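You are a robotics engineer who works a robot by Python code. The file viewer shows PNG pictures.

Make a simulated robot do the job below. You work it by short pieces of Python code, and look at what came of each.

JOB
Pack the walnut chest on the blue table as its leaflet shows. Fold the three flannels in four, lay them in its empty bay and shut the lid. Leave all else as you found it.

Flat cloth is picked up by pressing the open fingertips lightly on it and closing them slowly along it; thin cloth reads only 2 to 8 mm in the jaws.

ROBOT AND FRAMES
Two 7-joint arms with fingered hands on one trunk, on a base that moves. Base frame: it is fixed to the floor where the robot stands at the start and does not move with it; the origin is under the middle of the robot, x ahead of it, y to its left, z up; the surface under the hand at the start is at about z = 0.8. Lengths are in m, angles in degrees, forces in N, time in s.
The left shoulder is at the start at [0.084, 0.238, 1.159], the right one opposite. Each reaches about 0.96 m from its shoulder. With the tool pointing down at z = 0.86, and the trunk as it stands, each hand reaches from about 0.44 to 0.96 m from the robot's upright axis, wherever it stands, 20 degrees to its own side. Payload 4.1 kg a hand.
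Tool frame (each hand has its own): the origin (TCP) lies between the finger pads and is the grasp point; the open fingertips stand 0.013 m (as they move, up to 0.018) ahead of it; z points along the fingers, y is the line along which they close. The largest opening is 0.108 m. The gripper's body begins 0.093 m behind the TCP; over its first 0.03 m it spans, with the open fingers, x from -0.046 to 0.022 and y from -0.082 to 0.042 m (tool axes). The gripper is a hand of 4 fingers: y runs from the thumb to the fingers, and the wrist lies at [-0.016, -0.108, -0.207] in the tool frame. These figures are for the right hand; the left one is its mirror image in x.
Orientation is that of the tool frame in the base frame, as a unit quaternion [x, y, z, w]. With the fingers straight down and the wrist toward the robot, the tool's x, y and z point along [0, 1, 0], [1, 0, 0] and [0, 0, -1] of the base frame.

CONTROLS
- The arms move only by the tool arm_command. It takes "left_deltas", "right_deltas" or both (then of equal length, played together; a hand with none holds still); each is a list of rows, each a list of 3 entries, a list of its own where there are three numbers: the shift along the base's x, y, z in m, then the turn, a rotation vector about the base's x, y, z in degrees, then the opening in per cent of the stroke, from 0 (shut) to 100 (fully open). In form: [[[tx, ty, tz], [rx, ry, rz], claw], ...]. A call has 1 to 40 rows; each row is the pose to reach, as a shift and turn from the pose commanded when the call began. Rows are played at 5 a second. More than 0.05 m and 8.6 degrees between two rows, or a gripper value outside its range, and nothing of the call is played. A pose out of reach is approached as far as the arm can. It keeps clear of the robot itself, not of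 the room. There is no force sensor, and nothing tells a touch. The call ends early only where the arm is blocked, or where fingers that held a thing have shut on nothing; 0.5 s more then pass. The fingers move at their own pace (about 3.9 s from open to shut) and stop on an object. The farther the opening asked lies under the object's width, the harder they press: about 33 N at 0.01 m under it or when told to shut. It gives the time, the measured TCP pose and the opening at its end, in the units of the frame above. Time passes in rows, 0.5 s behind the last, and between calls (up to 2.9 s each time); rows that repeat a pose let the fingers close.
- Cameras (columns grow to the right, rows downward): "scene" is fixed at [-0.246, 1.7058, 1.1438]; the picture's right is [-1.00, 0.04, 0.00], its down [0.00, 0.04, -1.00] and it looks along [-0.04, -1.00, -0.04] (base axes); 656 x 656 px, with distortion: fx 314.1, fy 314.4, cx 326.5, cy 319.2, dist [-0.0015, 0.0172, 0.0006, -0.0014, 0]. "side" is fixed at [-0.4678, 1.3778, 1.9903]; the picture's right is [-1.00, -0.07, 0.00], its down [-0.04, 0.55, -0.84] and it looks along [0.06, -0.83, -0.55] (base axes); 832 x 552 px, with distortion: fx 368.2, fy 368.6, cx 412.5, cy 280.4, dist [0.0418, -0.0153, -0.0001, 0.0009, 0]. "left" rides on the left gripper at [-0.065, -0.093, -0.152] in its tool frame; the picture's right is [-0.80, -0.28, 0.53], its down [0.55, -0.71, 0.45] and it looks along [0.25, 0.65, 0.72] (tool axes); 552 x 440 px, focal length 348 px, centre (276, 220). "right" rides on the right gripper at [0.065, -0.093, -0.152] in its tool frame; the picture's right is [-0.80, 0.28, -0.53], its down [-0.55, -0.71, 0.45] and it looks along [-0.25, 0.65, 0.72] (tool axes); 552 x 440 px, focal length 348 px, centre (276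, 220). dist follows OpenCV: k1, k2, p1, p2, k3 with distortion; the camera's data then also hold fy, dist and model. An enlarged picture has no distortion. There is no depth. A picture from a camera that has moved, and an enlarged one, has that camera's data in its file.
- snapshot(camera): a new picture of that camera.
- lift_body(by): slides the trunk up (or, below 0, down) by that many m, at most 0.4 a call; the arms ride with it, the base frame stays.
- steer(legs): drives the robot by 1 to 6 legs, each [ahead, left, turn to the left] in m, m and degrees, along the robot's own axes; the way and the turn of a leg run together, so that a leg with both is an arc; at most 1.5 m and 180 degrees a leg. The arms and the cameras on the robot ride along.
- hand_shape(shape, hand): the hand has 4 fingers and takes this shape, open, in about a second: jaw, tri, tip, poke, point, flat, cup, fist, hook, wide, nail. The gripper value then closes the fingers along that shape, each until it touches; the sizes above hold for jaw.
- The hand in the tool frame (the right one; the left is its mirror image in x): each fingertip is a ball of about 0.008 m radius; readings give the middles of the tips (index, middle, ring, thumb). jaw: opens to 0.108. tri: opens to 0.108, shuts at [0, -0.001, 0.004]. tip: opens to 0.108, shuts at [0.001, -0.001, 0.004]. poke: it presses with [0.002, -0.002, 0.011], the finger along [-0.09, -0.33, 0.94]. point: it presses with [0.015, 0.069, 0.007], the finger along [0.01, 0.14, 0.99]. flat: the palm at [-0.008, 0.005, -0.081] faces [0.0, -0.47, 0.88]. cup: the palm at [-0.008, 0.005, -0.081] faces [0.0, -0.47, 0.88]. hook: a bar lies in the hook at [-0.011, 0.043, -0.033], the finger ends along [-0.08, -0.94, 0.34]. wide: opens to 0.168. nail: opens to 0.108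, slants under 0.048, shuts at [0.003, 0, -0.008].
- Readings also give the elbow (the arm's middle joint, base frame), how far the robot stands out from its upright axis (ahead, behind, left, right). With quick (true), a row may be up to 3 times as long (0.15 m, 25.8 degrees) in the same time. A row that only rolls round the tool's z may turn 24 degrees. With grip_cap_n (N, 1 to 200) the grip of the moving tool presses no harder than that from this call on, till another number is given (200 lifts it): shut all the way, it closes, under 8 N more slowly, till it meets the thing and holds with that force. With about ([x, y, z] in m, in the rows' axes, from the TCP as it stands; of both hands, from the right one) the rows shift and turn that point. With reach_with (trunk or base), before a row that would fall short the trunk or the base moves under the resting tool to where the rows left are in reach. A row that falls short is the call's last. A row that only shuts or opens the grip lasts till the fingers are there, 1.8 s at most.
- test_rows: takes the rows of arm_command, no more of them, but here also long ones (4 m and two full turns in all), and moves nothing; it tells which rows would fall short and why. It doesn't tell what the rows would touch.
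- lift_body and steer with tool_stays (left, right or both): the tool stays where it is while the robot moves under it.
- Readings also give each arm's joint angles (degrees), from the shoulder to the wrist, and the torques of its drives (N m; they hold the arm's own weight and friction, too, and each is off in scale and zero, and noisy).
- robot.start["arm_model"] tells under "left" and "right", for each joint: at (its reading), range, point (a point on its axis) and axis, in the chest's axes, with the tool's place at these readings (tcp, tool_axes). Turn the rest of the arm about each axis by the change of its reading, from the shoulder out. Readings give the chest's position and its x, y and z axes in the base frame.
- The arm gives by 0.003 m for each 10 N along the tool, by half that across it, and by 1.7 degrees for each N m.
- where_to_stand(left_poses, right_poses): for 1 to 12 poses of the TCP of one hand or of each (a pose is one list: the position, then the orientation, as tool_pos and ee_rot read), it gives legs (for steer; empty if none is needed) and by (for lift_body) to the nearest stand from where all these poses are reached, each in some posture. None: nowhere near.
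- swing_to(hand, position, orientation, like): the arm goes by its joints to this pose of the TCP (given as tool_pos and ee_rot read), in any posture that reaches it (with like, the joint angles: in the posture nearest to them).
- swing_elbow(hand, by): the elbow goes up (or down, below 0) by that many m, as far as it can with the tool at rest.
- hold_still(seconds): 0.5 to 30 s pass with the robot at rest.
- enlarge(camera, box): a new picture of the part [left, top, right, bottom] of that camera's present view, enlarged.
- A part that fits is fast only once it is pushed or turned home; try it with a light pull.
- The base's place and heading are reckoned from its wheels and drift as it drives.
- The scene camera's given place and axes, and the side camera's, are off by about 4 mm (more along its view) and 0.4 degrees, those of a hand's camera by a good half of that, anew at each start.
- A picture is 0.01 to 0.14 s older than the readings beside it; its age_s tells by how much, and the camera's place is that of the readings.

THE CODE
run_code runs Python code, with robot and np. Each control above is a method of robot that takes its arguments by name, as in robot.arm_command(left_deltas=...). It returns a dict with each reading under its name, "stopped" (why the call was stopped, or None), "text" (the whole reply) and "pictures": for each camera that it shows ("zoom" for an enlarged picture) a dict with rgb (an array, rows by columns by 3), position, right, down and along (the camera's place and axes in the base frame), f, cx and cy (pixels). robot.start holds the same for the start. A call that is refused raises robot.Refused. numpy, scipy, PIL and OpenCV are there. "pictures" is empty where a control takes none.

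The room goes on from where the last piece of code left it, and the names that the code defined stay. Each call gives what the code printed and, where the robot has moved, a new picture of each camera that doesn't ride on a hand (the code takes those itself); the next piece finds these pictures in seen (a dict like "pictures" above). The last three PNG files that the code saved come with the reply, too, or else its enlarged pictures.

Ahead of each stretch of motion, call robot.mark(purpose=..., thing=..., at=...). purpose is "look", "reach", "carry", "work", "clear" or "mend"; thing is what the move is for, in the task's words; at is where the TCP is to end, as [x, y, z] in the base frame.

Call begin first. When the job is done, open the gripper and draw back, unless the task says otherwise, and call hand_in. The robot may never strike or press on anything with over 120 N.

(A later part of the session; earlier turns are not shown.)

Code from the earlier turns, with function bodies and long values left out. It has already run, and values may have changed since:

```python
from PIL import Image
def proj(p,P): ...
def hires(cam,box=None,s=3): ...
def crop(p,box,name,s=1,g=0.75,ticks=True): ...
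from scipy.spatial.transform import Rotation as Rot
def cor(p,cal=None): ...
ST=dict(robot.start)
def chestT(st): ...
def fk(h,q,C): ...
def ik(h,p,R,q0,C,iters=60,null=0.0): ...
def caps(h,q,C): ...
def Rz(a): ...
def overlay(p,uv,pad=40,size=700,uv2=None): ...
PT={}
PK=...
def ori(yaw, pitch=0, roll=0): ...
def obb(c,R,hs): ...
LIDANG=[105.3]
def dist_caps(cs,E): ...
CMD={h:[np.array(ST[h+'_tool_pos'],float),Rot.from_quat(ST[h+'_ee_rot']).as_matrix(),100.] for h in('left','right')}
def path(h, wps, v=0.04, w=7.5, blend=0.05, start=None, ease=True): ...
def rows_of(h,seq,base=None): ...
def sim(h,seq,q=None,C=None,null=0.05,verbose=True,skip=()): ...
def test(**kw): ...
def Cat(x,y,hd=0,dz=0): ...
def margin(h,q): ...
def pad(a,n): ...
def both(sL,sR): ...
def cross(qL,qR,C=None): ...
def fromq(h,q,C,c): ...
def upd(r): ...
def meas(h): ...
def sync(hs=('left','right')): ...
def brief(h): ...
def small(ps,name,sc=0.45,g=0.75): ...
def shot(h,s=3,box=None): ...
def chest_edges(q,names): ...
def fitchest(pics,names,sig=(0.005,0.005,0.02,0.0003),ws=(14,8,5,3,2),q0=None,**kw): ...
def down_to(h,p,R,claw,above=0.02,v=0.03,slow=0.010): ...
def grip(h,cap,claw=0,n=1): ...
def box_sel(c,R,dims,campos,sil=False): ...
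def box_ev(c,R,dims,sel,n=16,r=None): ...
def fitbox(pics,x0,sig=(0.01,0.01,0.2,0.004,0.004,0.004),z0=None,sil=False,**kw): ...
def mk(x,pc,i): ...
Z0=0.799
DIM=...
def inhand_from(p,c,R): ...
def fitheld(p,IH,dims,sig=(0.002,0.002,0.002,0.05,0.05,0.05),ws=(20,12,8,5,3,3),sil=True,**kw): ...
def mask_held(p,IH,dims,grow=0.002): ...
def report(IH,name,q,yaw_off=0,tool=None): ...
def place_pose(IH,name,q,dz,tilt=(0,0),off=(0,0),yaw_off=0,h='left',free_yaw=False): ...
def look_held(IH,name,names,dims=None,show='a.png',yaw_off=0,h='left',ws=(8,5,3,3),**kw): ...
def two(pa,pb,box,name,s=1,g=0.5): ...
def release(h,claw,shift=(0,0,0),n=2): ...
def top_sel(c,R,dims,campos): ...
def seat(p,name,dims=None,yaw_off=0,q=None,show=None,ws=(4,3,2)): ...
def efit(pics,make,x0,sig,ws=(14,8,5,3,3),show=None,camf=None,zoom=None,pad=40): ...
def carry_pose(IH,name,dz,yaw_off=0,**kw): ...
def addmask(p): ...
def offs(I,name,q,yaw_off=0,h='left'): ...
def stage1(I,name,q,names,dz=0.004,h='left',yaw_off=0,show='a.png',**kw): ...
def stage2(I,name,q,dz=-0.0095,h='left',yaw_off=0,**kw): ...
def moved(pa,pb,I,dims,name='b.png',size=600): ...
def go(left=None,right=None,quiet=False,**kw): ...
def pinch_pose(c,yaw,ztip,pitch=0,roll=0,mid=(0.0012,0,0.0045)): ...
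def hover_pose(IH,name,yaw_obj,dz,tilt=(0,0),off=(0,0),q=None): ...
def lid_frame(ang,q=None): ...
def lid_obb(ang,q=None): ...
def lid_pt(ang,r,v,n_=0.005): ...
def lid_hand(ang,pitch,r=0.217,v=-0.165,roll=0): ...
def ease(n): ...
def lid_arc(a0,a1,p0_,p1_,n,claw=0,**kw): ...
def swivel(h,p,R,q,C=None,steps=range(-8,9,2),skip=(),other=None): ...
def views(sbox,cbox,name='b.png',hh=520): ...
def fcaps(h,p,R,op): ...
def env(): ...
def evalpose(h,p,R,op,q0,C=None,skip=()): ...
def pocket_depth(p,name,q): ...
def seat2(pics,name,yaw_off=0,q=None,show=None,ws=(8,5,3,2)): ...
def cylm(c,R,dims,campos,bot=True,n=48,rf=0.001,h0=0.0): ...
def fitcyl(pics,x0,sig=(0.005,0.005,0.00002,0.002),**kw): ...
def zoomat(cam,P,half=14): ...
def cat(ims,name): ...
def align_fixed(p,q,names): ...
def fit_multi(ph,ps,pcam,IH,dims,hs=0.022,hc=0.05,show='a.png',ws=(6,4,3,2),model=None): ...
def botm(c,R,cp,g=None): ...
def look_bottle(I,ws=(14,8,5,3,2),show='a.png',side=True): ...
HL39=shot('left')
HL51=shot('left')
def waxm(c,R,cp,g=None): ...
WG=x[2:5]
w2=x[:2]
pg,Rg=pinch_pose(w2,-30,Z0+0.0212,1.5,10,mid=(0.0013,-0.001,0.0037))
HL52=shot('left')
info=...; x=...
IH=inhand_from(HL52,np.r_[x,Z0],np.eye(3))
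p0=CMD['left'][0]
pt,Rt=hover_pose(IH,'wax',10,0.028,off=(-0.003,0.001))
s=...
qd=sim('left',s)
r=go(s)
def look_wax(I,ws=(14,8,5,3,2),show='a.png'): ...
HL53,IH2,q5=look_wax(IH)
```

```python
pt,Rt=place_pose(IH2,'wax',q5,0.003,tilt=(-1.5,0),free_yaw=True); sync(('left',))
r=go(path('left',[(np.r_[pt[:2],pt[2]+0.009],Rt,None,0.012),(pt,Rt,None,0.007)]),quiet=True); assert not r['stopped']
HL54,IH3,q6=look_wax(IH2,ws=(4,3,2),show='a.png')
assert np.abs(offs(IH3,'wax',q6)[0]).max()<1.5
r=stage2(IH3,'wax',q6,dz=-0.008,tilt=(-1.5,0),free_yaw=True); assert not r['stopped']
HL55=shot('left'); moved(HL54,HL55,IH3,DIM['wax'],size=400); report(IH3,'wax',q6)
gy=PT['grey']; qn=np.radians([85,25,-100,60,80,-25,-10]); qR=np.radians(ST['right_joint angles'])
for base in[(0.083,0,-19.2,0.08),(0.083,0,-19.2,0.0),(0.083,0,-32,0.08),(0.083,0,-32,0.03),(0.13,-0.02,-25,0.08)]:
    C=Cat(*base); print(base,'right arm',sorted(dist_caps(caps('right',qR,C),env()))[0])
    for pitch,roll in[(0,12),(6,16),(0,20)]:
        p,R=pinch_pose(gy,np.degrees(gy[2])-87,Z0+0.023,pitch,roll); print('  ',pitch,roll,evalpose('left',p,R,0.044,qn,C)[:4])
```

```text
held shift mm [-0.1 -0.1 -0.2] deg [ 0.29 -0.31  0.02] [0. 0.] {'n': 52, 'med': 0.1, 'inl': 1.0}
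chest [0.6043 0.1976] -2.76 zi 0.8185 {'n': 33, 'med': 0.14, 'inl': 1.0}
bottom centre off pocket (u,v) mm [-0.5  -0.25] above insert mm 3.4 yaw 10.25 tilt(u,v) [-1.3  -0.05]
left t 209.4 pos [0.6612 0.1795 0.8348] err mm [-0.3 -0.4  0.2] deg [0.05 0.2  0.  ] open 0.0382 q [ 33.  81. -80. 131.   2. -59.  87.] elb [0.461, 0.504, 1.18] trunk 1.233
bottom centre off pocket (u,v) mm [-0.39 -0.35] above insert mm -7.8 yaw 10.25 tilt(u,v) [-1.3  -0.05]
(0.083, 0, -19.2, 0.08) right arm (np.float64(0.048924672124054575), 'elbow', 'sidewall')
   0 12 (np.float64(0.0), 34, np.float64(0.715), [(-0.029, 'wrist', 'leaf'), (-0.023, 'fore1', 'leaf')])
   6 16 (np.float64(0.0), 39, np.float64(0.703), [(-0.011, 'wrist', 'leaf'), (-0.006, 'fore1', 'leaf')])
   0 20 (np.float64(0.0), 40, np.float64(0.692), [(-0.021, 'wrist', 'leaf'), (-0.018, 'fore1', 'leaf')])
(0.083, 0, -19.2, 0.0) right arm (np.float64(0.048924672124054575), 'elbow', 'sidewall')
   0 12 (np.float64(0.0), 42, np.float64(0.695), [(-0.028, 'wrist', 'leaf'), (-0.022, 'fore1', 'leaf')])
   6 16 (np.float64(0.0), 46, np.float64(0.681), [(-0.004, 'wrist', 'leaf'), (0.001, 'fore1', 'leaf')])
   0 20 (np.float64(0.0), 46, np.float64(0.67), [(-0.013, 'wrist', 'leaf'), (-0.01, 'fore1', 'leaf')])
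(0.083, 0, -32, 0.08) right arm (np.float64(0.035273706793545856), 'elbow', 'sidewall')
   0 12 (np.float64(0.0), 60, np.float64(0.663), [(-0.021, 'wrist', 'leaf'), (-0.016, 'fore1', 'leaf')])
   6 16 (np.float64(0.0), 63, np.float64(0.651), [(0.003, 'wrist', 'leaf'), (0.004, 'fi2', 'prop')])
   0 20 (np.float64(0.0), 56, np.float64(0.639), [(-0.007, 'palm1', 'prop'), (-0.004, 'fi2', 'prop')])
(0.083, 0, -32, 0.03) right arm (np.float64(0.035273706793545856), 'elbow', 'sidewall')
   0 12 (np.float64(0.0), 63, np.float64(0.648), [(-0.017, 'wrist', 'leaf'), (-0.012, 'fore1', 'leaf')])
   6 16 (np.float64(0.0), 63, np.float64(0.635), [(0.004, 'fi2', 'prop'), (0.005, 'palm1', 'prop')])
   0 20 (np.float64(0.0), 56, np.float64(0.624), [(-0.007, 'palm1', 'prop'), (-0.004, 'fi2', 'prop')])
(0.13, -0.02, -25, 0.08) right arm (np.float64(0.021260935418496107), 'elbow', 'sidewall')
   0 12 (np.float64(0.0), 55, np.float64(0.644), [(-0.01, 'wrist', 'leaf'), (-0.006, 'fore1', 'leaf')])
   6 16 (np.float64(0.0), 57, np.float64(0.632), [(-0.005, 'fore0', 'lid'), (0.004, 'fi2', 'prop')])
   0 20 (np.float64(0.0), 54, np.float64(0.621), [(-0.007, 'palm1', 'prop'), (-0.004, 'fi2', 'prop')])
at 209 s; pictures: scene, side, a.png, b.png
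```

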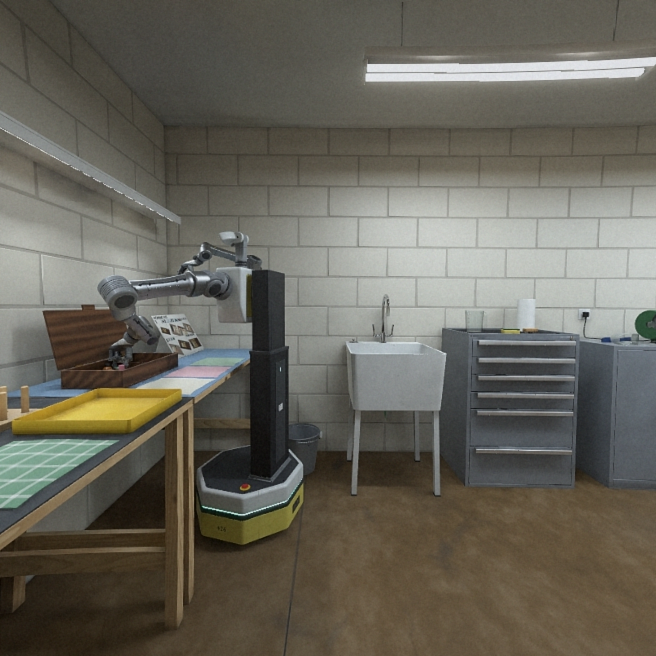

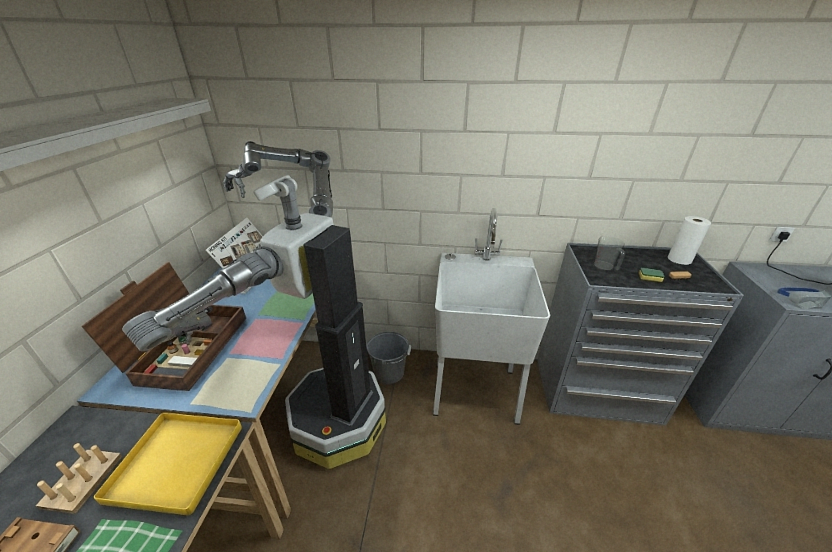

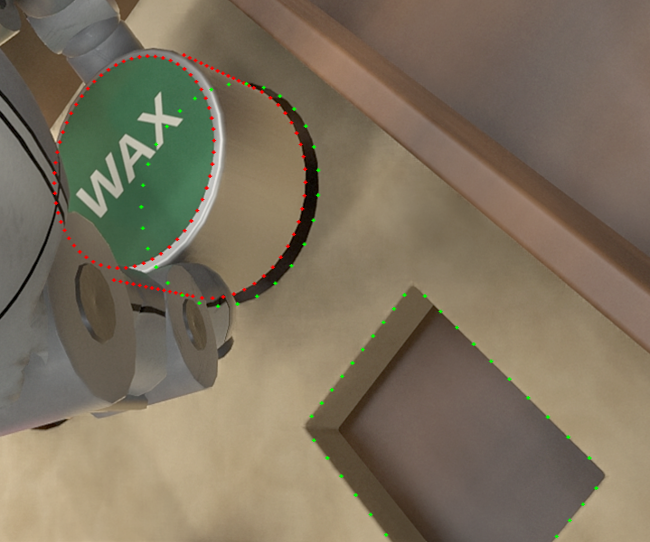

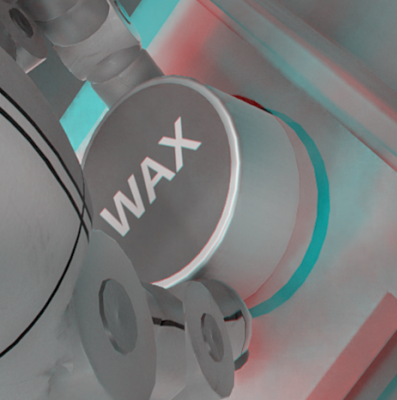

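```python
p0,R0,_=CMD['left']; yh=R0[:,1]*[1,1,0]
robot.mark(purpose='clear',thing='wax tin',at=(p0+[0,-0.04,0.085]).tolist())
s=release('left',45,-0.002*yh,3); s+=path('left',[(p0-0.003*yh+[0,0,0.03],None,46,0.012),(p0+[-0.012,-0.01,0.06],None,46,0.02),([0.645,0.13,0.92],ori(-45,2,10),44,0.03)],start=s[-1])
qd=sim('left',s); r=go(s); assert not r['stopped']
HS5=hires('side',[130,300,250,385],6); crop(HS5,[0,0,720,510],'a.png',1.2)
a=np.radians(14.6); Rp=Rz(-0.06)@Rot.from_rotvec([0,-a,0]).as_matrix()
EXTRA={'prop':obb(np.array([0.745,-0.45,0.80])+Rp@np.array([-0.03,0,0.11]),Rp,[0.03,0.116,0.11])}
def best_swivel(h,p,R,op,q0,C,span=10):
    E=env(); q,e=ik(h,np.array(p),R,q0,C,iters=80,null=0.1)
    if e>0.002: return None
    fc=fcaps(h,p,R,op); dh=min(x for x in dist_caps(fc,E) if x[2]!='table'); out=[]
    for sgn in(-1,1):
        qq=q.copy()
        for k in range(span):
            if k>0:
                pp,RR,P,A=fk(h,qq,C); J=np.concatenate([np.cross(A,pp-P).T,A.T]); nv=np.linalg.svd(J)[2][-1]
                if k==1: ref=nv*np.sign(nv[2])*sgn
                nv*=np.sign(nv@ref); ref=nv; qq,e=ik(h,p,R,qq+0.2*nv,C,iters=10)
                if e>0.002: break
            d=min(min(dist_caps(caps(h,qq,C),E)),dh); out.append((round(float(d[0]),3),d[1:],fk(h,qq,C)[2][3].round(2),np.degrees(qq).round(0)))
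    return max(out,key=lambda a:a[0])
for base in[(0.083,0,-19.2,0.08),(0.083,0,-19.2,-0.02),(0.083,0,-32,0.04)]:
    C=Cat(*base); print(base)
    for dy,pitch,roll in[(3,8,16),(3,14,16),(3,14,10),(10,14,10),(10,14,4)]:
        p,R=pinch_pose(gy,np.degrees(gy[2])-90+dy,Z0+0.021,pitch,roll); print('  ',dy,pitch,roll,best_swivel('left',p,R,0.042,qn,C))
```

```text
left 13 rows ikerr 0.0 q [ 43.  88. -79. 140.  16. -48.  65.] elbow [0.46 0.51 1.24] {'back': (0.01, 'fi2', 0), 'div': (0.005, 'fi', 0), 'lid': (0.023, 'fi2', 3), 'table': (0.023, 'th', 2)}
left t 212.5 pos [0.6448 0.1295 0.9197] err mm [-0.2 -0.5 -0.3] deg [-0.23  0.17  0.01] open 0.0484 q [ 44.  88. -80. 140.  15. -48.  66.] elb [0.464, 0.507, 1.242] trunk 1.232
(0.083, 0, -19.2, 0.08)
   3 8 16 (0.006, ('wrist', 'leaf'), array([0.59, 0.02, 1.19]), array([  84.,   12., -107.,   38.,  163.,  -31.,  -90.]))
   3 14 16 (0.023, ('wrist', 'wall'), array([0.59, 0.04, 1.17]), array([ 80.,  13., -99.,  36., 163., -35., -97.]))
   3 14 10 (0.005, ('wrist', 'wall'), array([ 0.56, -0.01,  1.14]), array([ 77.,   5., -83.,  16., 148., -51., -93.]))
   10 14 10 (0.023, ('wrist', 'wall'), array([0.59, 0.03, 1.17]), array([  81.,   13., -100.,   36.,  162.,  -33.,  -86.]))
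   10 14 4 (0.005, ('wrist', 'wall'), array([ 0.56, -0.01,  1.15]), array([ 78.,   5., -86.,  16., 149., -49., -84.]))
(0.083, 0, -19.2, -0.02)
   3 8 16 (0.005, ('wrist', 'leaf'), array([0.61, 0.11, 1.05]), array([ 72.,  23., -65.,  64.,  93., -44., -48.]))
   3 14 16 (0.02, ('wrist', 'wall'), array([0.62, 0.07, 1.15]), array([  90.,   23., -101.,   54.,  160.,  -30.,  -86.]))
   3 14 10 (0.003, ('wrist', 'wall'), array([0.61, 0.05, 1.14]), array([  90.,   20., -100.,   45.,  162.,  -39.,  -84.]))
   10 14 10 (0.02, ('wrist', 'leaf'), array([0.61, 0.06, 1.16]), array([  92.,   22., -105.,   53.,  163.,  -28.,  -77.]))
   10 14 4 (0.003, ('wrist', 'wall'), array([0.61, 0.05, 1.14]), array([  90.,   19., -102.,   45.,  162.,  -37.,  -74.]))
(0.083, 0, -32, 0.04)
   3 8 16 (0.01, ('fore0', 'lid'), array([0.64, 0.12, 1.06]), array([ 57.,  38., -59.,  78.,  81., -41., -40.]))
   3 14 16 (0.016, ('wrist', 'wall'), array([0.57, 0.08, 0.95]), array([ 43.,  21., -20.,  75.,  64., -64., -57.]))
   3 14 10 (0.003, ('fore0', 'lid'), array([0.66, 0.06, 1.19]), array([  82.,   39., -101.,   62.,  161.,  -27.,  -86.]))
   10 14 10 (0.016, ('wrist', 'wall'), array([0.61, 0.12, 0.99]), array([ 47.,  31., -38.,  76.,  73., -51., -40.]))
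   10 14 4 (0.003, ('wrist', 'wall'), array([0.66, 0.06, 1.19]), array([  82.,   39., -102.,   62.,  160.,  -25.,  -75.]))
at 212 s; pictures: scene, side, a.png
```

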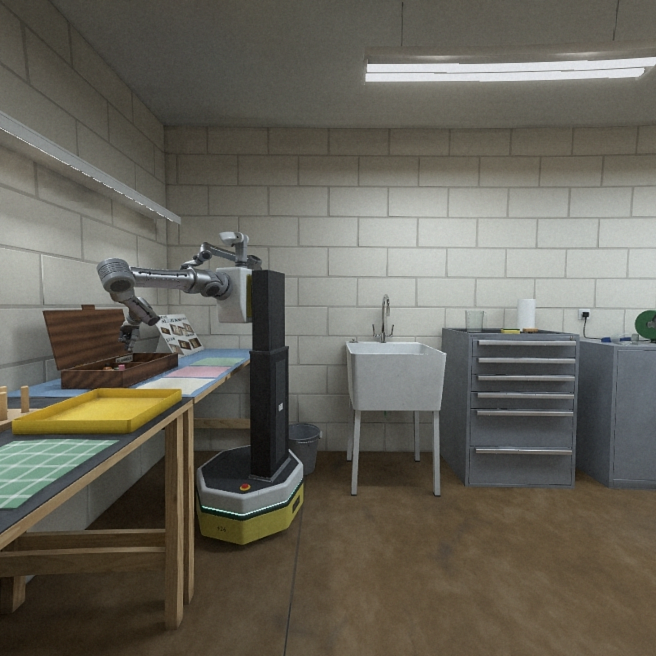

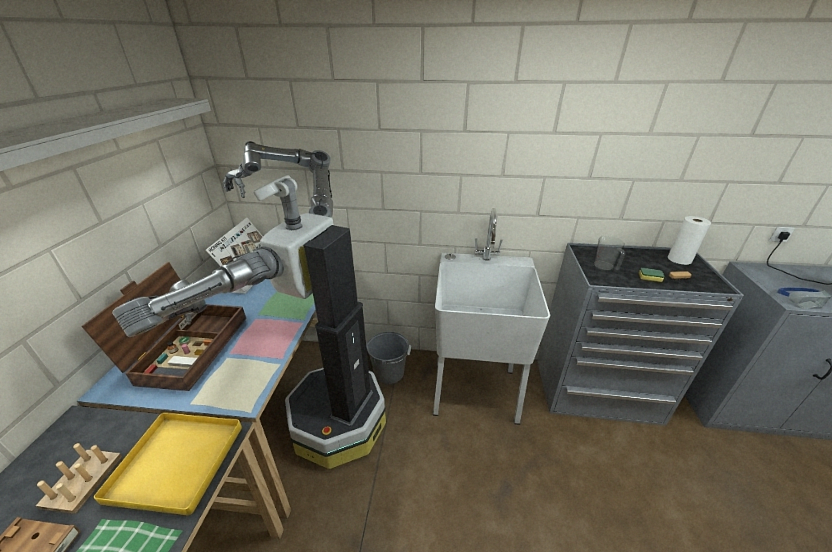

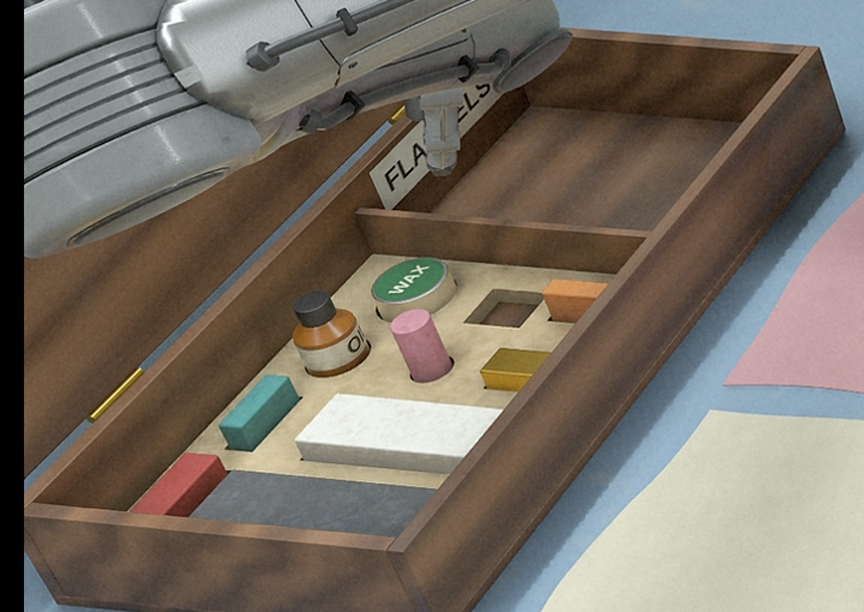

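```python
def sweep(h,p,R,op,q0,C,span=9,step=0.25):
    E=env(); q,e=ik(h,np.array(p),R,q0,C,iters=80,null=0.1); out=[]
    if e>0.002: return print('no ik')
    for sgn in(-1,1):
        qq=q.copy()
        for k in range(span):
            if k>0:
                pp,RR,P,A=fk(h,qq,C); J=np.concatenate([np.cross(A,pp-P).T,A.T]); nv=np.linalg.svd(J)[2][-1]
                if k==1: ref=nv*np.sign(nv[2])*sgn
                nv*=np.sign(nv@ref); ref=nv; qq,e=ik(h,p,R,qq+step*nv,C,iters=10)
                if e>0.002: break
            if k%2==0 and(k or sgn<0):
                d=min(dist_caps(caps(h,qq,C),E)); out.append((k*sgn,'z%.2f j5=%d %.3f %s'%(fk(h,qq,C)[2][3][2],np.degrees(qq[4]),d[0],d[2])))
    print('   ',' | '.join(a for _,a in sorted(out)))
for base in[(0.083,0,-19.2,0.08),(0.083,0,-19.2,0.0),(0.083,0,-30,0.08)]:
    C=Cat(*base)
    for dy,pitch,roll in[(3,14,16),(3,18,16),(3,18,22),(8,18,14)]:
        p,R=pinch_pose(gy,np.degrees(gy[2])-90+dy,Z0+0.020,pitch,roll); print(base,dy,pitch,roll,[(round(float(a),3),b,c) for a,b,c in sorted(x for x in dist_caps(fcaps('left',p,R,0.042),env()) if x[2]!='table')[:1]]); sweep('left',p,R,0.042,qn,C)
```

```text
(0.083, 0, -19.2, 0.08) 3 14 16 [(0.026, 'fi2', 'prop')]
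    z1.17 j5=162 0.023 wall | z1.17 j5=162 0.023 wall | z1.15 j5=144 0.021 wall | z1.13 j5=122 0.019 wall | z1.09 j5=102 0.018 wall | z1.06 j5=83 0.018 wall | z1.04 j5=66 0.018 wall | z1.04 j5=50 0.019 wall | z1.05 j5=34 0.021 wall
(0.083, 0, -19.2, 0.08) 3 18 16 [(0.027, 'fi2', 'prop')]
    z1.15 j5=162 0.018 wall | z1.15 j5=162 0.018 wall | z1.14 j5=145 0.016 wall | z1.11 j5=124 0.015 wall | z1.08 j5=103 0.013 wall | z1.05 j5=84 0.013 wall | z1.04 j5=67 0.014 wall | z1.04 j5=50 0.015 wall | z1.06 j5=34 0.016 wall
(0.083, 0, -19.2, 0.08) 3 18 22 [(0.021, 'fi2', 'prop')]
    z1.16 j5=162 0.023 lid | z1.16 j5=162 0.023 lid | z1.14 j5=144 0.024 lid | z1.11 j5=122 0.026 lid | z1.07 j5=101 0.029 wall | z1.04 j5=83 0.029 wall | z1.01 j5=67 0.030 wall | z1.01 j5=51 0.030 prop | z1.03 j5=36 0.030 prop
(0.083, 0, -19.2, 0.08) 8 18 14 [(0.031, 'fi2', 'prop')]
    z1.16 j5=162 0.027 wall | z1.16 j5=162 0.027 wall | z1.15 j5=144 0.025 wall | z1.12 j5=122 0.023 wall | z1.08 j5=102 0.022 wall | z1.05 j5=83 0.021 wall | z1.03 j5=67 0.022 wall | z1.02 j5=51 0.023 wall | z1.04 j5=35 0.025 wall
(0.083, 0, -19.2, 0.0) 3 14 16 [(0.026, 'fi2', 'prop')]
    z1.16 j5=162 0.021 wall | z1.16 j5=162 0.021 wall | z1.14 j5=143 0.019 wall | z1.10 j5=121 0.017 wall | z1.06 j5=102 0.016 wall | z1.01 j5=84 0.016 wall | z0.97 j5=69 0.016 wall | z0.96 j5=53 0.014 front | z0.96 j5=38 0.018 wall
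(0.083, 0, -19.2, 0.0) 3 18 16 [(0.027, 'fi2', 'prop')]
    z1.14 j5=162 0.014 lid | z1.14 j5=162 0.014 lid | z1.12 j5=144 0.012 lid | z1.09 j5=123 0.012 wall | z1.04 j5=103 0.011 wall | z1.00 j5=86 0.011 wall | z0.96 j5=70 0.011 wall | z0.95 j5=54 0.012 wall | z0.96 j5=38 0.014 wall
(0.083, 0, -19.2, 0.0) 3 18 22 [(0.021, 'fi2', 'prop')]
    z1.15 j5=162 0.016 lid | z1.15 j5=162 0.016 lid | z1.13 j5=142 0.019 lid | z1.09 j5=121 0.018 lid | z1.04 j5=101 0.019 lid | z0.99 j5=84 0.025 lid | z0.95 j5=70 0.011 front | z0.93 j5=55 -0.011 front | z0.94 j5=41 0.000 front
(0.083, 0, -19.2, 0.0) 8 18 14 [(0.031, 'fi2', 'prop')]
    z1.15 j5=162 0.019 lid | z1.15 j5=162 0.019 lid | z1.13 j5=143 0.019 lid | z1.10 j5=121 0.019 lid | z1.05 j5=101 0.019 lid | z1.00 j5=84 0.019 wall | z0.96 j5=69 0.020 wall | z0.94 j5=54 0.001 front | z0.95 j5=39 0.013 front
(0.083, 0, -30, 0.08) 3 14 16 [(0.026, 'fi2', 'prop')]
    z1.20 j5=162 0.015 lid | z1.20 j5=162 0.015 lid | z1.18 j5=142 0.010 lid | z1.15 j5=120 0.010 lid | z1.10 j5=101 0.014 lid | z1.05 j5=85 0.016 wall | z1.01 j5=71 0.016 wall | z0.98 j5=58 0.017 wall | z0.98 j5=44 0.018 wall
(0.083, 0, -30, 0.08) 3 18 16 [(0.027, 'fi2', 'prop')]
    z1.18 j5=162 -0.000 lid | z1.18 j5=162 -0.000 lid | z1.16 j5=144 -0.000 lid | z1.13 j5=122 0.004 lid | z1.08 j5=103 0.009 lid | z1.03 j5=87 0.011 wall | z0.99 j5=72 0.011 wall | z0.97 j5=58 0.012 wall | z0.98 j5=43 0.014 wall
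(0.083, 0, -30, 0.08) 3 18 22 [(0.021, 'fi2', 'prop')]
    z1.24 j5=93 0.025 wall | z1.24 j5=93 0.025 wall | z1.23 j5=87 0.024 lid | z1.20 j5=69 0.006 lid | z1.17 j5=48 -0.008 lid | z1.15 j5=26 -0.023 lid | z1.12 j5=5 -0.036 lid | z1.10 j5=-16 -0.042 lid | z1.07 j5=-36 -0.034 lid
(0.083, 0, -30, 0.08) 8 18 14 [(0.031, 'fi2', 'prop')]
    z1.19 j5=162 0.005 lid | z1.19 j5=162 0.005 lid | z1.17 j5=142 0.007 lid | z1.14 j5=120 0.010 lid | z1.09 j5=101 0.014 lid | z1.04 j5=85 0.019 wall | z1.00 j5=72 0.020 wall | z0.97 j5=58 0.021 wall | z0.97 j5=45 0.022 wall
at 212 s; pictures: none, as the robot has not moved
```

```python
import inspect
print(PT['grey'],PK['grey'],DIM['grey'])
gy=PT['grey']
views([110,280,320,425],None,'a.png')
for (dy,pitch,roll) in [(3,14,16),(3,18,22),(8,18,14)]:
    pg,Rg=pinch_pose(gy,np.degrees(gy[2])-90+dy,Z0+0.020,pitch,roll)
    sync(('left',))
    Rm=ori(-80,pitch,roll*0.7)
    seq=path('left',[((0.665,0.0,0.945),ori(-62,8,10),42),((0.69,-0.125,0.935),Rm,42),((0.765,-0.20,0.90),Rg,42),(pg+[0,0,0.05],Rg,42),(pg,Rg,42)])
    print(pg); sim('left',seq); test(left=seq)
```

```text
[ 0.80263731 -0.31951338 -0.31308138  0.03599185  0.03000554  0.02997697] [np.float64(-0.007562585090650799), np.float64(-0.011966491849667901), np.float64(0.038557238748860245), np.float64(0.03258696627216066)] (0.036, 0.03, 0.03)
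[ 0.80064055 -0.31785393  0.82286642]
left 17 rows ikerr 0.0 q [  77.   14. -125.   35.   27.   37.   53.] elbow [0.58 0.05 1.14] {'lid': (-0.042, 'wrist', 10), 'wall': (0.021, 'wrist', 15), 'table': (0.006, 'th', 16), 'leaf': (0.038, 'palm1', 11), 'prop': (0.026, 'fi2', 16)}
every row is in reach
left fingertips at the last pose, as now bent (base frame): [[0.792, -0.348, 0.827], [0.8, -0.301, 0.872], [0.816, -0.3, 0.885], [0.814, -0.29, 0.814]]
[ 0.8003717  -0.31746971  0.82251859]
left 17 rows ikerr 0.0 q [  75.   18. -117.   43.   29.   31.   38.] elbow [0.59 0.08 1.13] {'lid': (-0.04, 'wrist', 11), 'wall': (0.031, 'wrist', 16), 'table': (0.004, 'th', 16), 'leaf': (0.039, 'palm1', 12), 'prop': (0.02, 'fi2', 16)}
every row is in reach
left fingertips at the last pose, as now bent (base frame): [[0.79, -0.347, 0.828], [0.796, -0.296, 0.87], [0.811, -0.294, 0.884], [0.815, -0.291, 0.812]]
[ 0.80071059 -0.31776403  0.82286232]
left 16 rows ikerr 0.0 q [  76.   16. -122.   39.   32.   33.   50.] elbow [0.59 0.07 1.14] {'lid': (-0.039, 'wrist', 10), 'wall': (0.023, 'wrist', 14), 'table': (0.004, 'th', 15), 'prop': (0.031, 'fi2', 15)}
every row is in reach
left fingertips at the last pose, as now bent (base frame): [[0.794, -0.348, 0.829], [0.801, -0.298, 0.871], [0.818, -0.295, 0.883], [0.812, -0.29, 0.811]]
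at 212 s; pictures: scene, side, a.png
```

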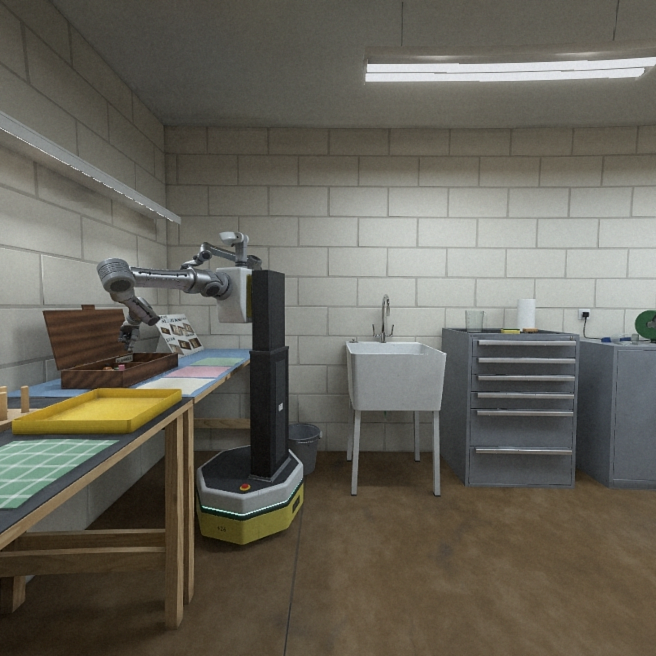

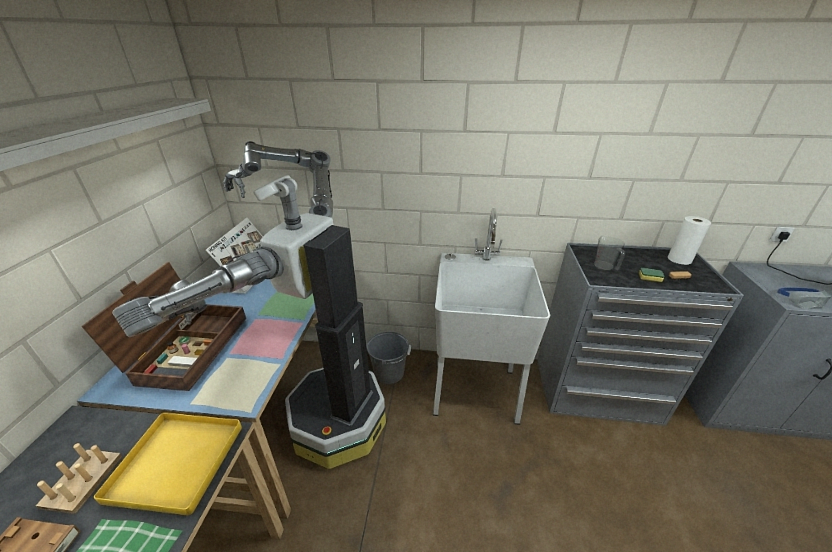

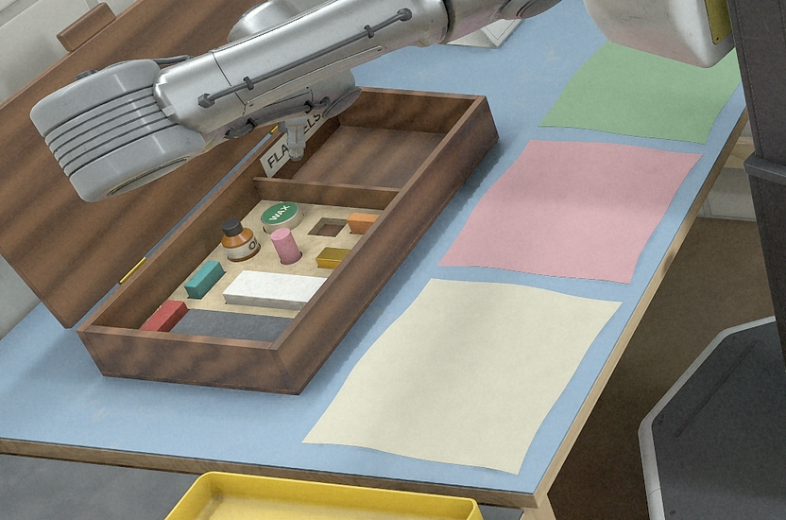

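```python
pg,Rg=pinch_pose(gy,np.degrees(gy[2])-90+3,Z0+0.021,16,18)
for W in [
 [((0.655,0.0,0.945),ori(-55,6,10),42),((0.68,-0.15,0.925),ori(-65,8,14),42),((0.755,-0.235,0.88),ori(-75,10,18),42),((0.79,-0.29,0.87),ori(-90,12,18),42),(pg+[0,0,0.04],Rg,42),(pg,Rg,42)],
 [((0.655,0.0,0.945),ori(-55,6,10),42),((0.68,-0.15,0.925),ori(-65,8,14),42),((0.765,-0.23,0.88),ori(-70,10,18),42),((0.795,-0.295,0.87),ori(-85,12,18),42),(pg+[0,0,0.04],Rg,42),(pg,Rg,42)],
 [((0.655,0.0,0.945),ori(-55,6,10),42),((0.68,-0.15,0.925),ori(-65,8,14),42),((0.765,-0.23,0.88),ori(-75,6,20),42),((0.795,-0.29,0.87),ori(-90,10,20),42),(pg+[0,0,0.04],Rg,42),(pg,Rg,42)],
 ]:
    seq=path('left',W); sim('left',seq)
```

```text
left 18 rows ikerr 0.0 q [  79.   15. -128.   41.   38.   34.   42.] elbow [0.59 0.06 1.15] {'lid': (-0.01, 'fore1', 17), 'wall': (0.022, 'wrist', 16), 'table': (0.006, 'th', 17), 'leaf': (0.008, 'palm1', 10), 'prop': (0.024, 'fi2', 17)}
left 19 rows ikerr 0.0 q [  79.   15. -128.   41.   38.   34.   42.] elbow [0.59 0.06 1.15] {'lid': (-0.01, 'fore1', 18), 'wall': (0.022, 'wrist', 17), 'table': (0.006, 'th', 18), 'leaf': (0.013, 'palm1', 10), 'prop': (0.024, 'fi2', 18)}
left 18 rows ikerr 0.0 q [  79.   15. -129.   41.   40.   34.   41.] elbow [0.59 0.06 1.15] {'lid': (-0.009, 'fore1', 17), 'wall': (0.022, 'wrist', 16), 'table': (0.006, 'th', 17), 'leaf': (0.01, 'palm1', 9), 'prop': (0.024, 'fi2', 17)}
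at 212 s; pictures: none, as the robot has not moved
```

```python
print(env()['lid'], LIDANG)
C=chestT(ST)
for (dy,pitch,roll) in [(3,14,16),(3,18,22),(8,18,14),(3,16,18),(0,8,16),(0,8,24),(0,0,20),(8,10,20),(-5,10,20)]:
    pg,Rg=pinch_pose(gy,np.degrees(gy[2])-90+dy,Z0+0.021,pitch,roll)
    for q0 in ([77,14,-125,35,27,37,53],[70,30,-80,40,-10,37,53],[70,30,-30,40,-60,37,53]):
        q,e=ik('left',pg,Rg,np.radians(q0),C)
        cs=caps('left',q,C); cs.update(fcaps('left',pg,Rg,0.045)); w={}
        for d,k,n in dist_caps(cs,env()):
            if d<w.get(n,(9,))[0]: w[n]=(round(float(d),3),k)
        print(dy,pitch,roll,round(e,4),np.degrees(q).round(0),fk('left',q,C)[2][3].round(2),fk('left',q,C)[2][5].round(3),{k:v for k,v in w.items() if v[0]<0.04})
```

```text
(array([0.76023986, 0.19019581, 0.993292  ]), array([[ 0.22298738,  0.04850112, -0.97361403],
       [-0.01082788,  0.99882313,  0.04727701],
       [ 0.97476119,  0.        ,  0.22325012]]), array([0.1195, 0.23  , 0.005 ])) [102.9]
3 14 16 0.0 [  77.   14. -125.   35.   27.   37.   53.] [0.58 0.05 1.14] [ 0.809 -0.16   0.996] {'lid': (-0.017, 'fore1'), 'wall': (0.022, 'wrist'), 'table': (0.007, 'th'), 'prop': (0.026, 'fi2')}
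3 14 16 0.0 [ 70.  12. -98.  23. -11.  42.  66.] [0.57 0.05 1.1 ] [ 0.809 -0.16   0.996] {'lid': (-0.029, 'fore1'), 'wall': (0.024, 'wrist'), 'table': (0.007, 'th'), 'prop': (0.026, 'fi2')}
3 14 16 0.0 [ 65.   6. -52.  13. -61.  51.  71.] [0.55 0.03 1.08] [ 0.809 -0.16   0.996] {'lid': (-0.023, 'fore1'), 'wall': (0.025, 'wrist'), 'table': (0.007, 'th'), 'prop': (0.026, 'fi2')}
3 18 22 0.0 [  74.   18. -115.   42.   26.   31.   40.] [0.59 0.08 1.13] [ 0.799 -0.144  0.981] {'lid': (-0.019, 'fore1'), 'wall': (0.031, 'wrist'), 'table': (0.005, 'th'), 'prop': (0.021, 'fi2')}
3 18 22 0.0 [ 66.  16. -91.  32. -12.  36.  57.] [0.58 0.08 1.09] [ 0.799 -0.144  0.981] {'lid': (-0.026, 'fore1'), 'wall': (0.035, 'wrist'), 'table': (0.005, 'th'), 'prop': (0.021, 'fi2')}
3 18 22 0.0 [ 59.  10. -49.  23. -61.  47.  66.] [0.55 0.06 1.05] [ 0.799 -0.144  0.981] {'back': (0.038, 'fore1'), 'rightw': (0.038, 'fore1'), 'lid': (-0.027, 'fore1'), 'wall': (0.035, 'wrist'), 'table': (0.005, 'th'), 'prop': (0.021, 'fi2')}
8 18 14 0.0 [  76.   16. -120.   39.   28.   33.   51.] [0.59 0.07 1.13] [ 0.806 -0.149  0.986] {'lid': (-0.016, 'fore1'), 'wall': (0.024, 'wrist'), 'table': (0.005, 'th'), 'prop': (0.031, 'fi2')}
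8 18 14 0.0 [ 68.  14. -95.  28.  -9.  38.  67.] [0.57 0.07 1.09] [ 0.806 -0.149  0.986] {'lid': (-0.028, 'fore1'), 'wall': (0.027, 'wrist'), 'table': (0.005, 'th'), 'prop': (0.031, 'fi2')}
8 18 14 0.0 [ 62.   8. -50.  18. -60.  48.  74.] [0.55 0.05 1.07] [ 0.806 -0.149  0.986] {'lid': (-0.028, 'fore1'), 'wall': (0.029, 'flange'), 'table': (0.005, 'th'), 'prop': (0.031, 'fi2')}
3 16 18 0.0 [  76.   15. -121.   38.   27.   35.   48.] [0.59 0.06 1.13] [ 0.806 -0.153  0.99 ] {'lid': (-0.017, 'fore1'), 'wall': (0.024, 'wrist'), 'table': (0.006, 'th'), 'prop': (0.024, 'fi2')}
3 16 18 0.0 [ 68.  14. -95.  26. -11.  40.  62.] [0.57 0.07 1.09] [ 0.806 -0.153  0.99 ] {'lid': (-0.03, 'fore1'), 'wall': (0.027, 'wrist'), 'table': (0.006, 'th'), 'prop': (0.024, 'fi2')}
3 16 18 0.0 [ 62.   8. -51.  17. -60.  50.  69.] [0.55 0.04 1.07] [ 0.806 -0.153  0.99 ] {'lid': (-0.027, 'fore1'), 'wall': (0.028, 'wrist'), 'table': (0.006, 'th'), 'prop': (0.024, 'fi2')}
0 8 16 0.0 [  80.   11. -132.   32.   25.   38.   58.] [0.58 0.04 1.15] [ 0.807 -0.178  1.011] {'lid': (-0.009, 'fore1'), 'wall': (0.024, 'wrist'), 'table': (0.01, 'th'), 'prop': (0.024, 'fi2')}
0 8 16 0.0 [  72.   10. -104.   19.  -12.   45.   70.] [0.56 0.04 1.11] [ 0.807 -0.178  1.011] {'lid': (-0.018, 'fore1'), 'wall': (0.024, 'wrist'), 'table': (0.01, 'th'), 'prop': (0.024, 'fi2')}
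0 8 16 0.0 [ 68.   4. -55.   8. -63.  53.  72.] [0.55 0.01 1.1 ] [ 0.807 -0.178  1.011] {'lid': (-0.01, 'fore1'), 'wall': (0.021, 'wrist'), 'table': (0.01, 'th'), 'prop': (0.024, 'fi2')}
0 8 24 0.0 [  79.   18. -121.   47.   22.   23.   46.] [0.6  0.07 1.16] [ 0.782 -0.169  1.004] {'lid': (-0.004, 'fore1'), 'table': (0.01, 'th'), 'prop': (0.013, 'fi2')}
0 8 24 0.0 [ 71.  17. -99.  37. -17.  29.  66.] [0.59 0.08 1.12] [ 0.782 -0.169  1.004] {'lid': (-0.025, 'fore1'), 'table': (0.01, 'th'), 'prop': (0.013, 'fi2')}
0 8 24 0.0 [ 62.  12. -57.  28. -70.  42.  78.] [0.56 0.07 1.07] [ 0.782 -0.169  1.004] {'lid': (-0.029, 'fore1'), 'wall': (0.029, 'wrist'), 'table': (0.01, 'th'), 'prop': (0.013, 'fi2')}
0 0 20 0.0 [  85.   12. -134.   42.   22.   26.   61.] [0.59 0.03 1.18] [ 0.78  -0.199  1.024] {'lid': (0.01, 'fore1'), 'table': (0.011, 'fi'), 'leaf': (0.032, 'wrist'), 'prop': (0.013, 'palm1')}
0 0 20 0.0 [  77.   13. -110.   32.  -18.   32.   80.] [0.58 0.05 1.14] [ 0.78  -0.199  1.024] {'lid': (-0.008, 'fore1'), 'wall': (0.033, 'wrist'), 'table': (0.011, 'fi'), 'leaf': (0.029, 'wrist'), 'prop': (0.013, 'palm1')}
0 0 20 0.0 [ 67.  10. -63.  23. -74.  45.  89.] [0.56 0.04 1.1 ] [ 0.78  -0.199  1.024] {'lid': (-0.009, 'fore1'), 'wall': (0.021, 'wrist'), 'table': (0.011, 'fi'), 'leaf': (0.029, 'wrist'), 'prop': (0.013, 'palm1')}
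8 10 20 0.0 [  79.   18. -120.   49.   24.   18.   51.] [0.6  0.07 1.16] [ 0.777 -0.17   1.003] {'lid': (0.001, 'fore1'), 'table': (0.009, 'th'), 'prop': (0.02, 'fi2')}
8 10 20 0.0 [  72.   18. -101.   39.  -16.   25.   74.] [0.59 0.08 1.12] [ 0.777 -0.17   1.003] {'lid': (-0.023, 'fore1'), 'table': (0.009, 'th'), 'prop': (0.02, 'fi2')}
8 10 20 0.0 [ 62.  13. -58.  31. -70.  39.  89.] [0.56 0.08 1.07] [ 0.777 -0.17   1.003] {'lid': (-0.029, 'fore1'), 'wall': (0.031, 'wrist'), 'table': (0.009, 'th'), 'prop': (0.02, 'fi2')}
-5 10 20 0.0 [  78.   12. -129.   30.   25.   41.   50.] [0.58 0.04 1.14] [ 0.812 -0.168  1.003] {'lid': (-0.016, 'fore1'), 'wall': (0.02, 'wrist'), 'table': (0.009, 'th'), 'prop': (0.018, 'fi2')}
-5 10 20 0.0 [  70.    9. -100.   17.  -12.   48.   60.] [0.56 0.04 1.1 ] [ 0.812 -0.168  1.003] {'lid': (-0.022, 'fore1'), 'wall': (0.022, 'wrist'), 'table': (0.009, 'th'), 'prop': (0.018, 'fi2')}
-5 10 20 0.0 [ 68.   3. -52.   4. -60.  56.  61.] [0.54 0.01 1.1 ] [ 0.812 -0.168  1.003] {'lid': (-0.011, 'fore1'), 'wall': (0.022, 'wrist'), 'table': (0.009, 'th'), 'prop': (0.018, 'fi2')}
at 212 s; pictures: none, as the robot has not moved
```

```python
print(chestT(ST)); print(Cat(0.083,0.001,-19.2,0.08)); print(ST.keys())
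def clr(C,dy,pitch,roll,q0s=([77,14,-125,35,27,37,53],[70,30,-80,40,-10,37,53])):
    pg,Rg=pinch_pose(gy,np.degrees(gy[2])-90+dy,Z0+0.021,pitch,roll); o=[]
    for q0 in q0s:
        q,e=ik('left',pg,Rg,np.radians(q0),C)
        cs=caps('left',q,C); cs.update(fcaps('left',pg,Rg,0.045))
        d=min(x for x in dist_caps(cs,env()) if x[2]!='table'); o.append((round(float(e),3),round(float(d[0]),3),d[1],d[2],round(float(np.degrees(q[4])))))
    return o
for b in [(0.083,0.001,-19.2,0.08),(0.083,0.001,-19.2,0.16),(0.083,0.001,-19.2,0.22),(0.083,-0.05,-19.2,0.12),(0.083,0,-30,0.08),(0.083,0,-30,0.16),(0.083,-0.1,-19.2,0.08),(0.083,-0.15,-10,0.08)]:
    print(b)
    for a in [(3,14,16),(3,6,18),(8,4,16),(10,0,14)]:
        print('   ',a,clr(Cat(*b),*a))
```

```text
(array([[ 0.94446753,  0.32858987,  0.00312681],
       [-0.32858937,  0.94447263, -0.00068684],
       [-0.00317888, -0.00037874,  0.99999488]]), array([ 0.0843, -0.0013,  1.2322]))
(array([[ 0.94436918,  0.32886431,  0.0038888 ],
       [-0.32886649,  0.94437642, -0.00008355],
       [-0.00369997, -0.00119999,  0.99999244]]), array([0.09138562, 0.00136241, 1.2335    ]))
dict_keys(['stopped', 'text', 'time', 'left_tool_pos', 'left_ee_rot', 'left_opening', 'left_shape', 'left_fingertips', 'left_joint angles', 'left_joint torques', 'left_elbow', 'right_tool_pos', 'right_ee_rot', 'right_opening', 'right_shape', 'right_fingertips', 'right_joint angles', 'right_joint torques', 'right_elbow', 'trunk travel left (down, up)', 'robot x, y, heading', 'stands out', 'chest position', 'chest axes', 'pictures', 'arm_model', "left joints allow a turn about the tool's z of", "right joints allow a turn about the tool's z of"])
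(0.083, 0.001, -19.2, 0.08)
    (3, 14, 16) [(0.0, -0.02, 'fore1', 'lid', 26), (0.0, -0.035, 'fore1', 'lid', -12)]
    (3, 6, 18) [(0.0, -0.005, 'fore1', 'lid', 23), (0.0, -0.024, 'fore1', 'lid', -16)]
    (8, 4, 16) [(0.0, 0.004, 'fore1', 'lid', 24), (0.0, -0.017, 'fore1', 'lid', -15)]
    (10, 0, 14) [(0.0, 0.016, 'fore1', 'lid', 25), (0.0, -0.002, 'fore1', 'lid', -15)]
(0.083, 0.001, -19.2, 0.16)
    (3, 14, 16) [(0.17, 0.026, 'fi2', 'prop', 65), (0.17, 0.026, 'fi2', 'prop', 65)]
    (3, 6, 18) [(0.112, 0.02, 'fi2', 'prop', 54), (0.09, 0.02, 'fi2', 'prop', 54)]
    (8, 4, 16) [(0.06, 0.025, 'fi2', 'prop', 44), (0.06, 0.025, 'fi2', 'prop', 44)]
    (10, 0, 14) [(0.155, -0.006, 'cam', 'leaf', 47), (0.155, -0.006, 'cam', 'leaf', 47)]
(0.083, 0.001, -19.2, 0.22)
    (3, 14, 16) [(0.265, 0.018, 'cam', 'leaf', 77), (0.261, 0.018, 'cam', 'leaf', 76)]
    (3, 6, 18) [(0.27, -0.011, 'cam', 'leaf', 70), (0.268, -0.011, 'cam', 'leaf', 70)]
    (8, 4, 16) [(0.289, -0.014, 'cam', 'leaf', 72), (0.284, -0.014, 'cam', 'leaf', 72)]
    (10, 0, 14) [(0.329, -0.002, 'wrist', 'leaf', 70), (0.286, -0.008, 'cam', 'leaf', 75)]
(0.083, -0.05, -19.2, 0.12)
    (3, 14, 16) [(0.0, -0.014, 'fore1', 'lid', 25), (0.0, -0.03, 'fore1', 'lid', -13)]
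    (3, 6, 18) [(0.0, 0.001, 'fore1', 'lid', 22), (0.0, -0.021, 'fore1', 'lid', -18)]
    (8, 4, 16) [(0.0, 0.01, 'fore1', 'lid', 23), (0.0, -0.014, 'fore1', 'lid', -17)]
    (10, 0, 14) [(0.0, 0.021, 'fore1', 'lid', 24), (0.0, -0.002, 'fore1', 'lid', -17)]
(0.083, 0, -30, 0.08)
    (3, 14, 16) [(0.0, -0.034, 'fore1', 'lid', 23), (0.0, -0.037, 'fore1', 'lid', -16)]
    (3, 6, 18) [(0.0, -0.017, 'fore1', 'lid', 21), (0.0, -0.035, 'fore1', 'lid', -19)]
    (8, 4, 16) [(0.0, -0.007, 'fore1', 'lid', 23), (0.0, -0.032, 'fore1', 'lid', -18)]
    (10, 0, 14) [(0.0, 0.005, 'fore1', 'lid', 24), (0.0, -0.028, 'fore1', 'lid', -18)]
(0.083, 0, -30, 0.16)
    (3, 14, 16) [(0.0, -0.017, 'fore1', 'lid', 26), (0.0, -0.034, 'fore1', 'lid', -12)]
    (3, 6, 18) [(0.0, -0.002, 'fore1', 'lid', 23), (0.0, -0.025, 'fore1', 'lid', -16)]
    (8, 4, 16) [(0.0, 0.007, 'fore1', 'lid', 24), (0.0, -0.018, 'fore1', 'lid', -16)]
    (10, 0, 14) [(0.0, 0.018, 'fore1', 'lid', 26), (0.0, -0.009, 'fore1', 'lid', -15)]
(0.083, -0.1, -19.2, 0.08)
    (3, 14, 16) [(0.0, -0.022, 'fore1', 'lid', 21), (0.0, -0.044, 'fore1', 'lid', -17)]
    (3, 6, 18) [(0.0, -0.006, 'fore1', 'lid', 19), (0.0, -0.03, 'fore1', 'lid', -21)]
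    (8, 4, 16) [(0.0, 0.004, 'fore1', 'lid', 20), (0.0, -0.021, 'fore1', 'lid', -21)]
    (10, 0, 14) [(0.0, 0.017, 'fore1', 'lid', 21), (0.0, -0.015, 'fore1', 'lid', -20)]
(0.083, -0.15, -10, 0.08)
    (3, 14, 16) [(0.0, -0.009, 'fore1', 'lid', 21), (0.0, -0.028, 'fore1', 'lid', -16)]
    (3, 6, 18) [(0.0, 0.007, 'fore1', 'lid', 18), (0.0, -0.018, 'fore1', 'lid', -21)]
    (8, 4, 16) [(0.0, 0.016, 'fore1', 'lid', 19), (0.0, -0.011, 'fore1', 'lid', -21)]
    (10, 0, 14) [(0.0, 0.025, 'palm1', 'prop', 20), (0.0, 0.001, 'fore1', 'lid', -21)]
at 212 s; pictures: none, as the robot has not moved
```

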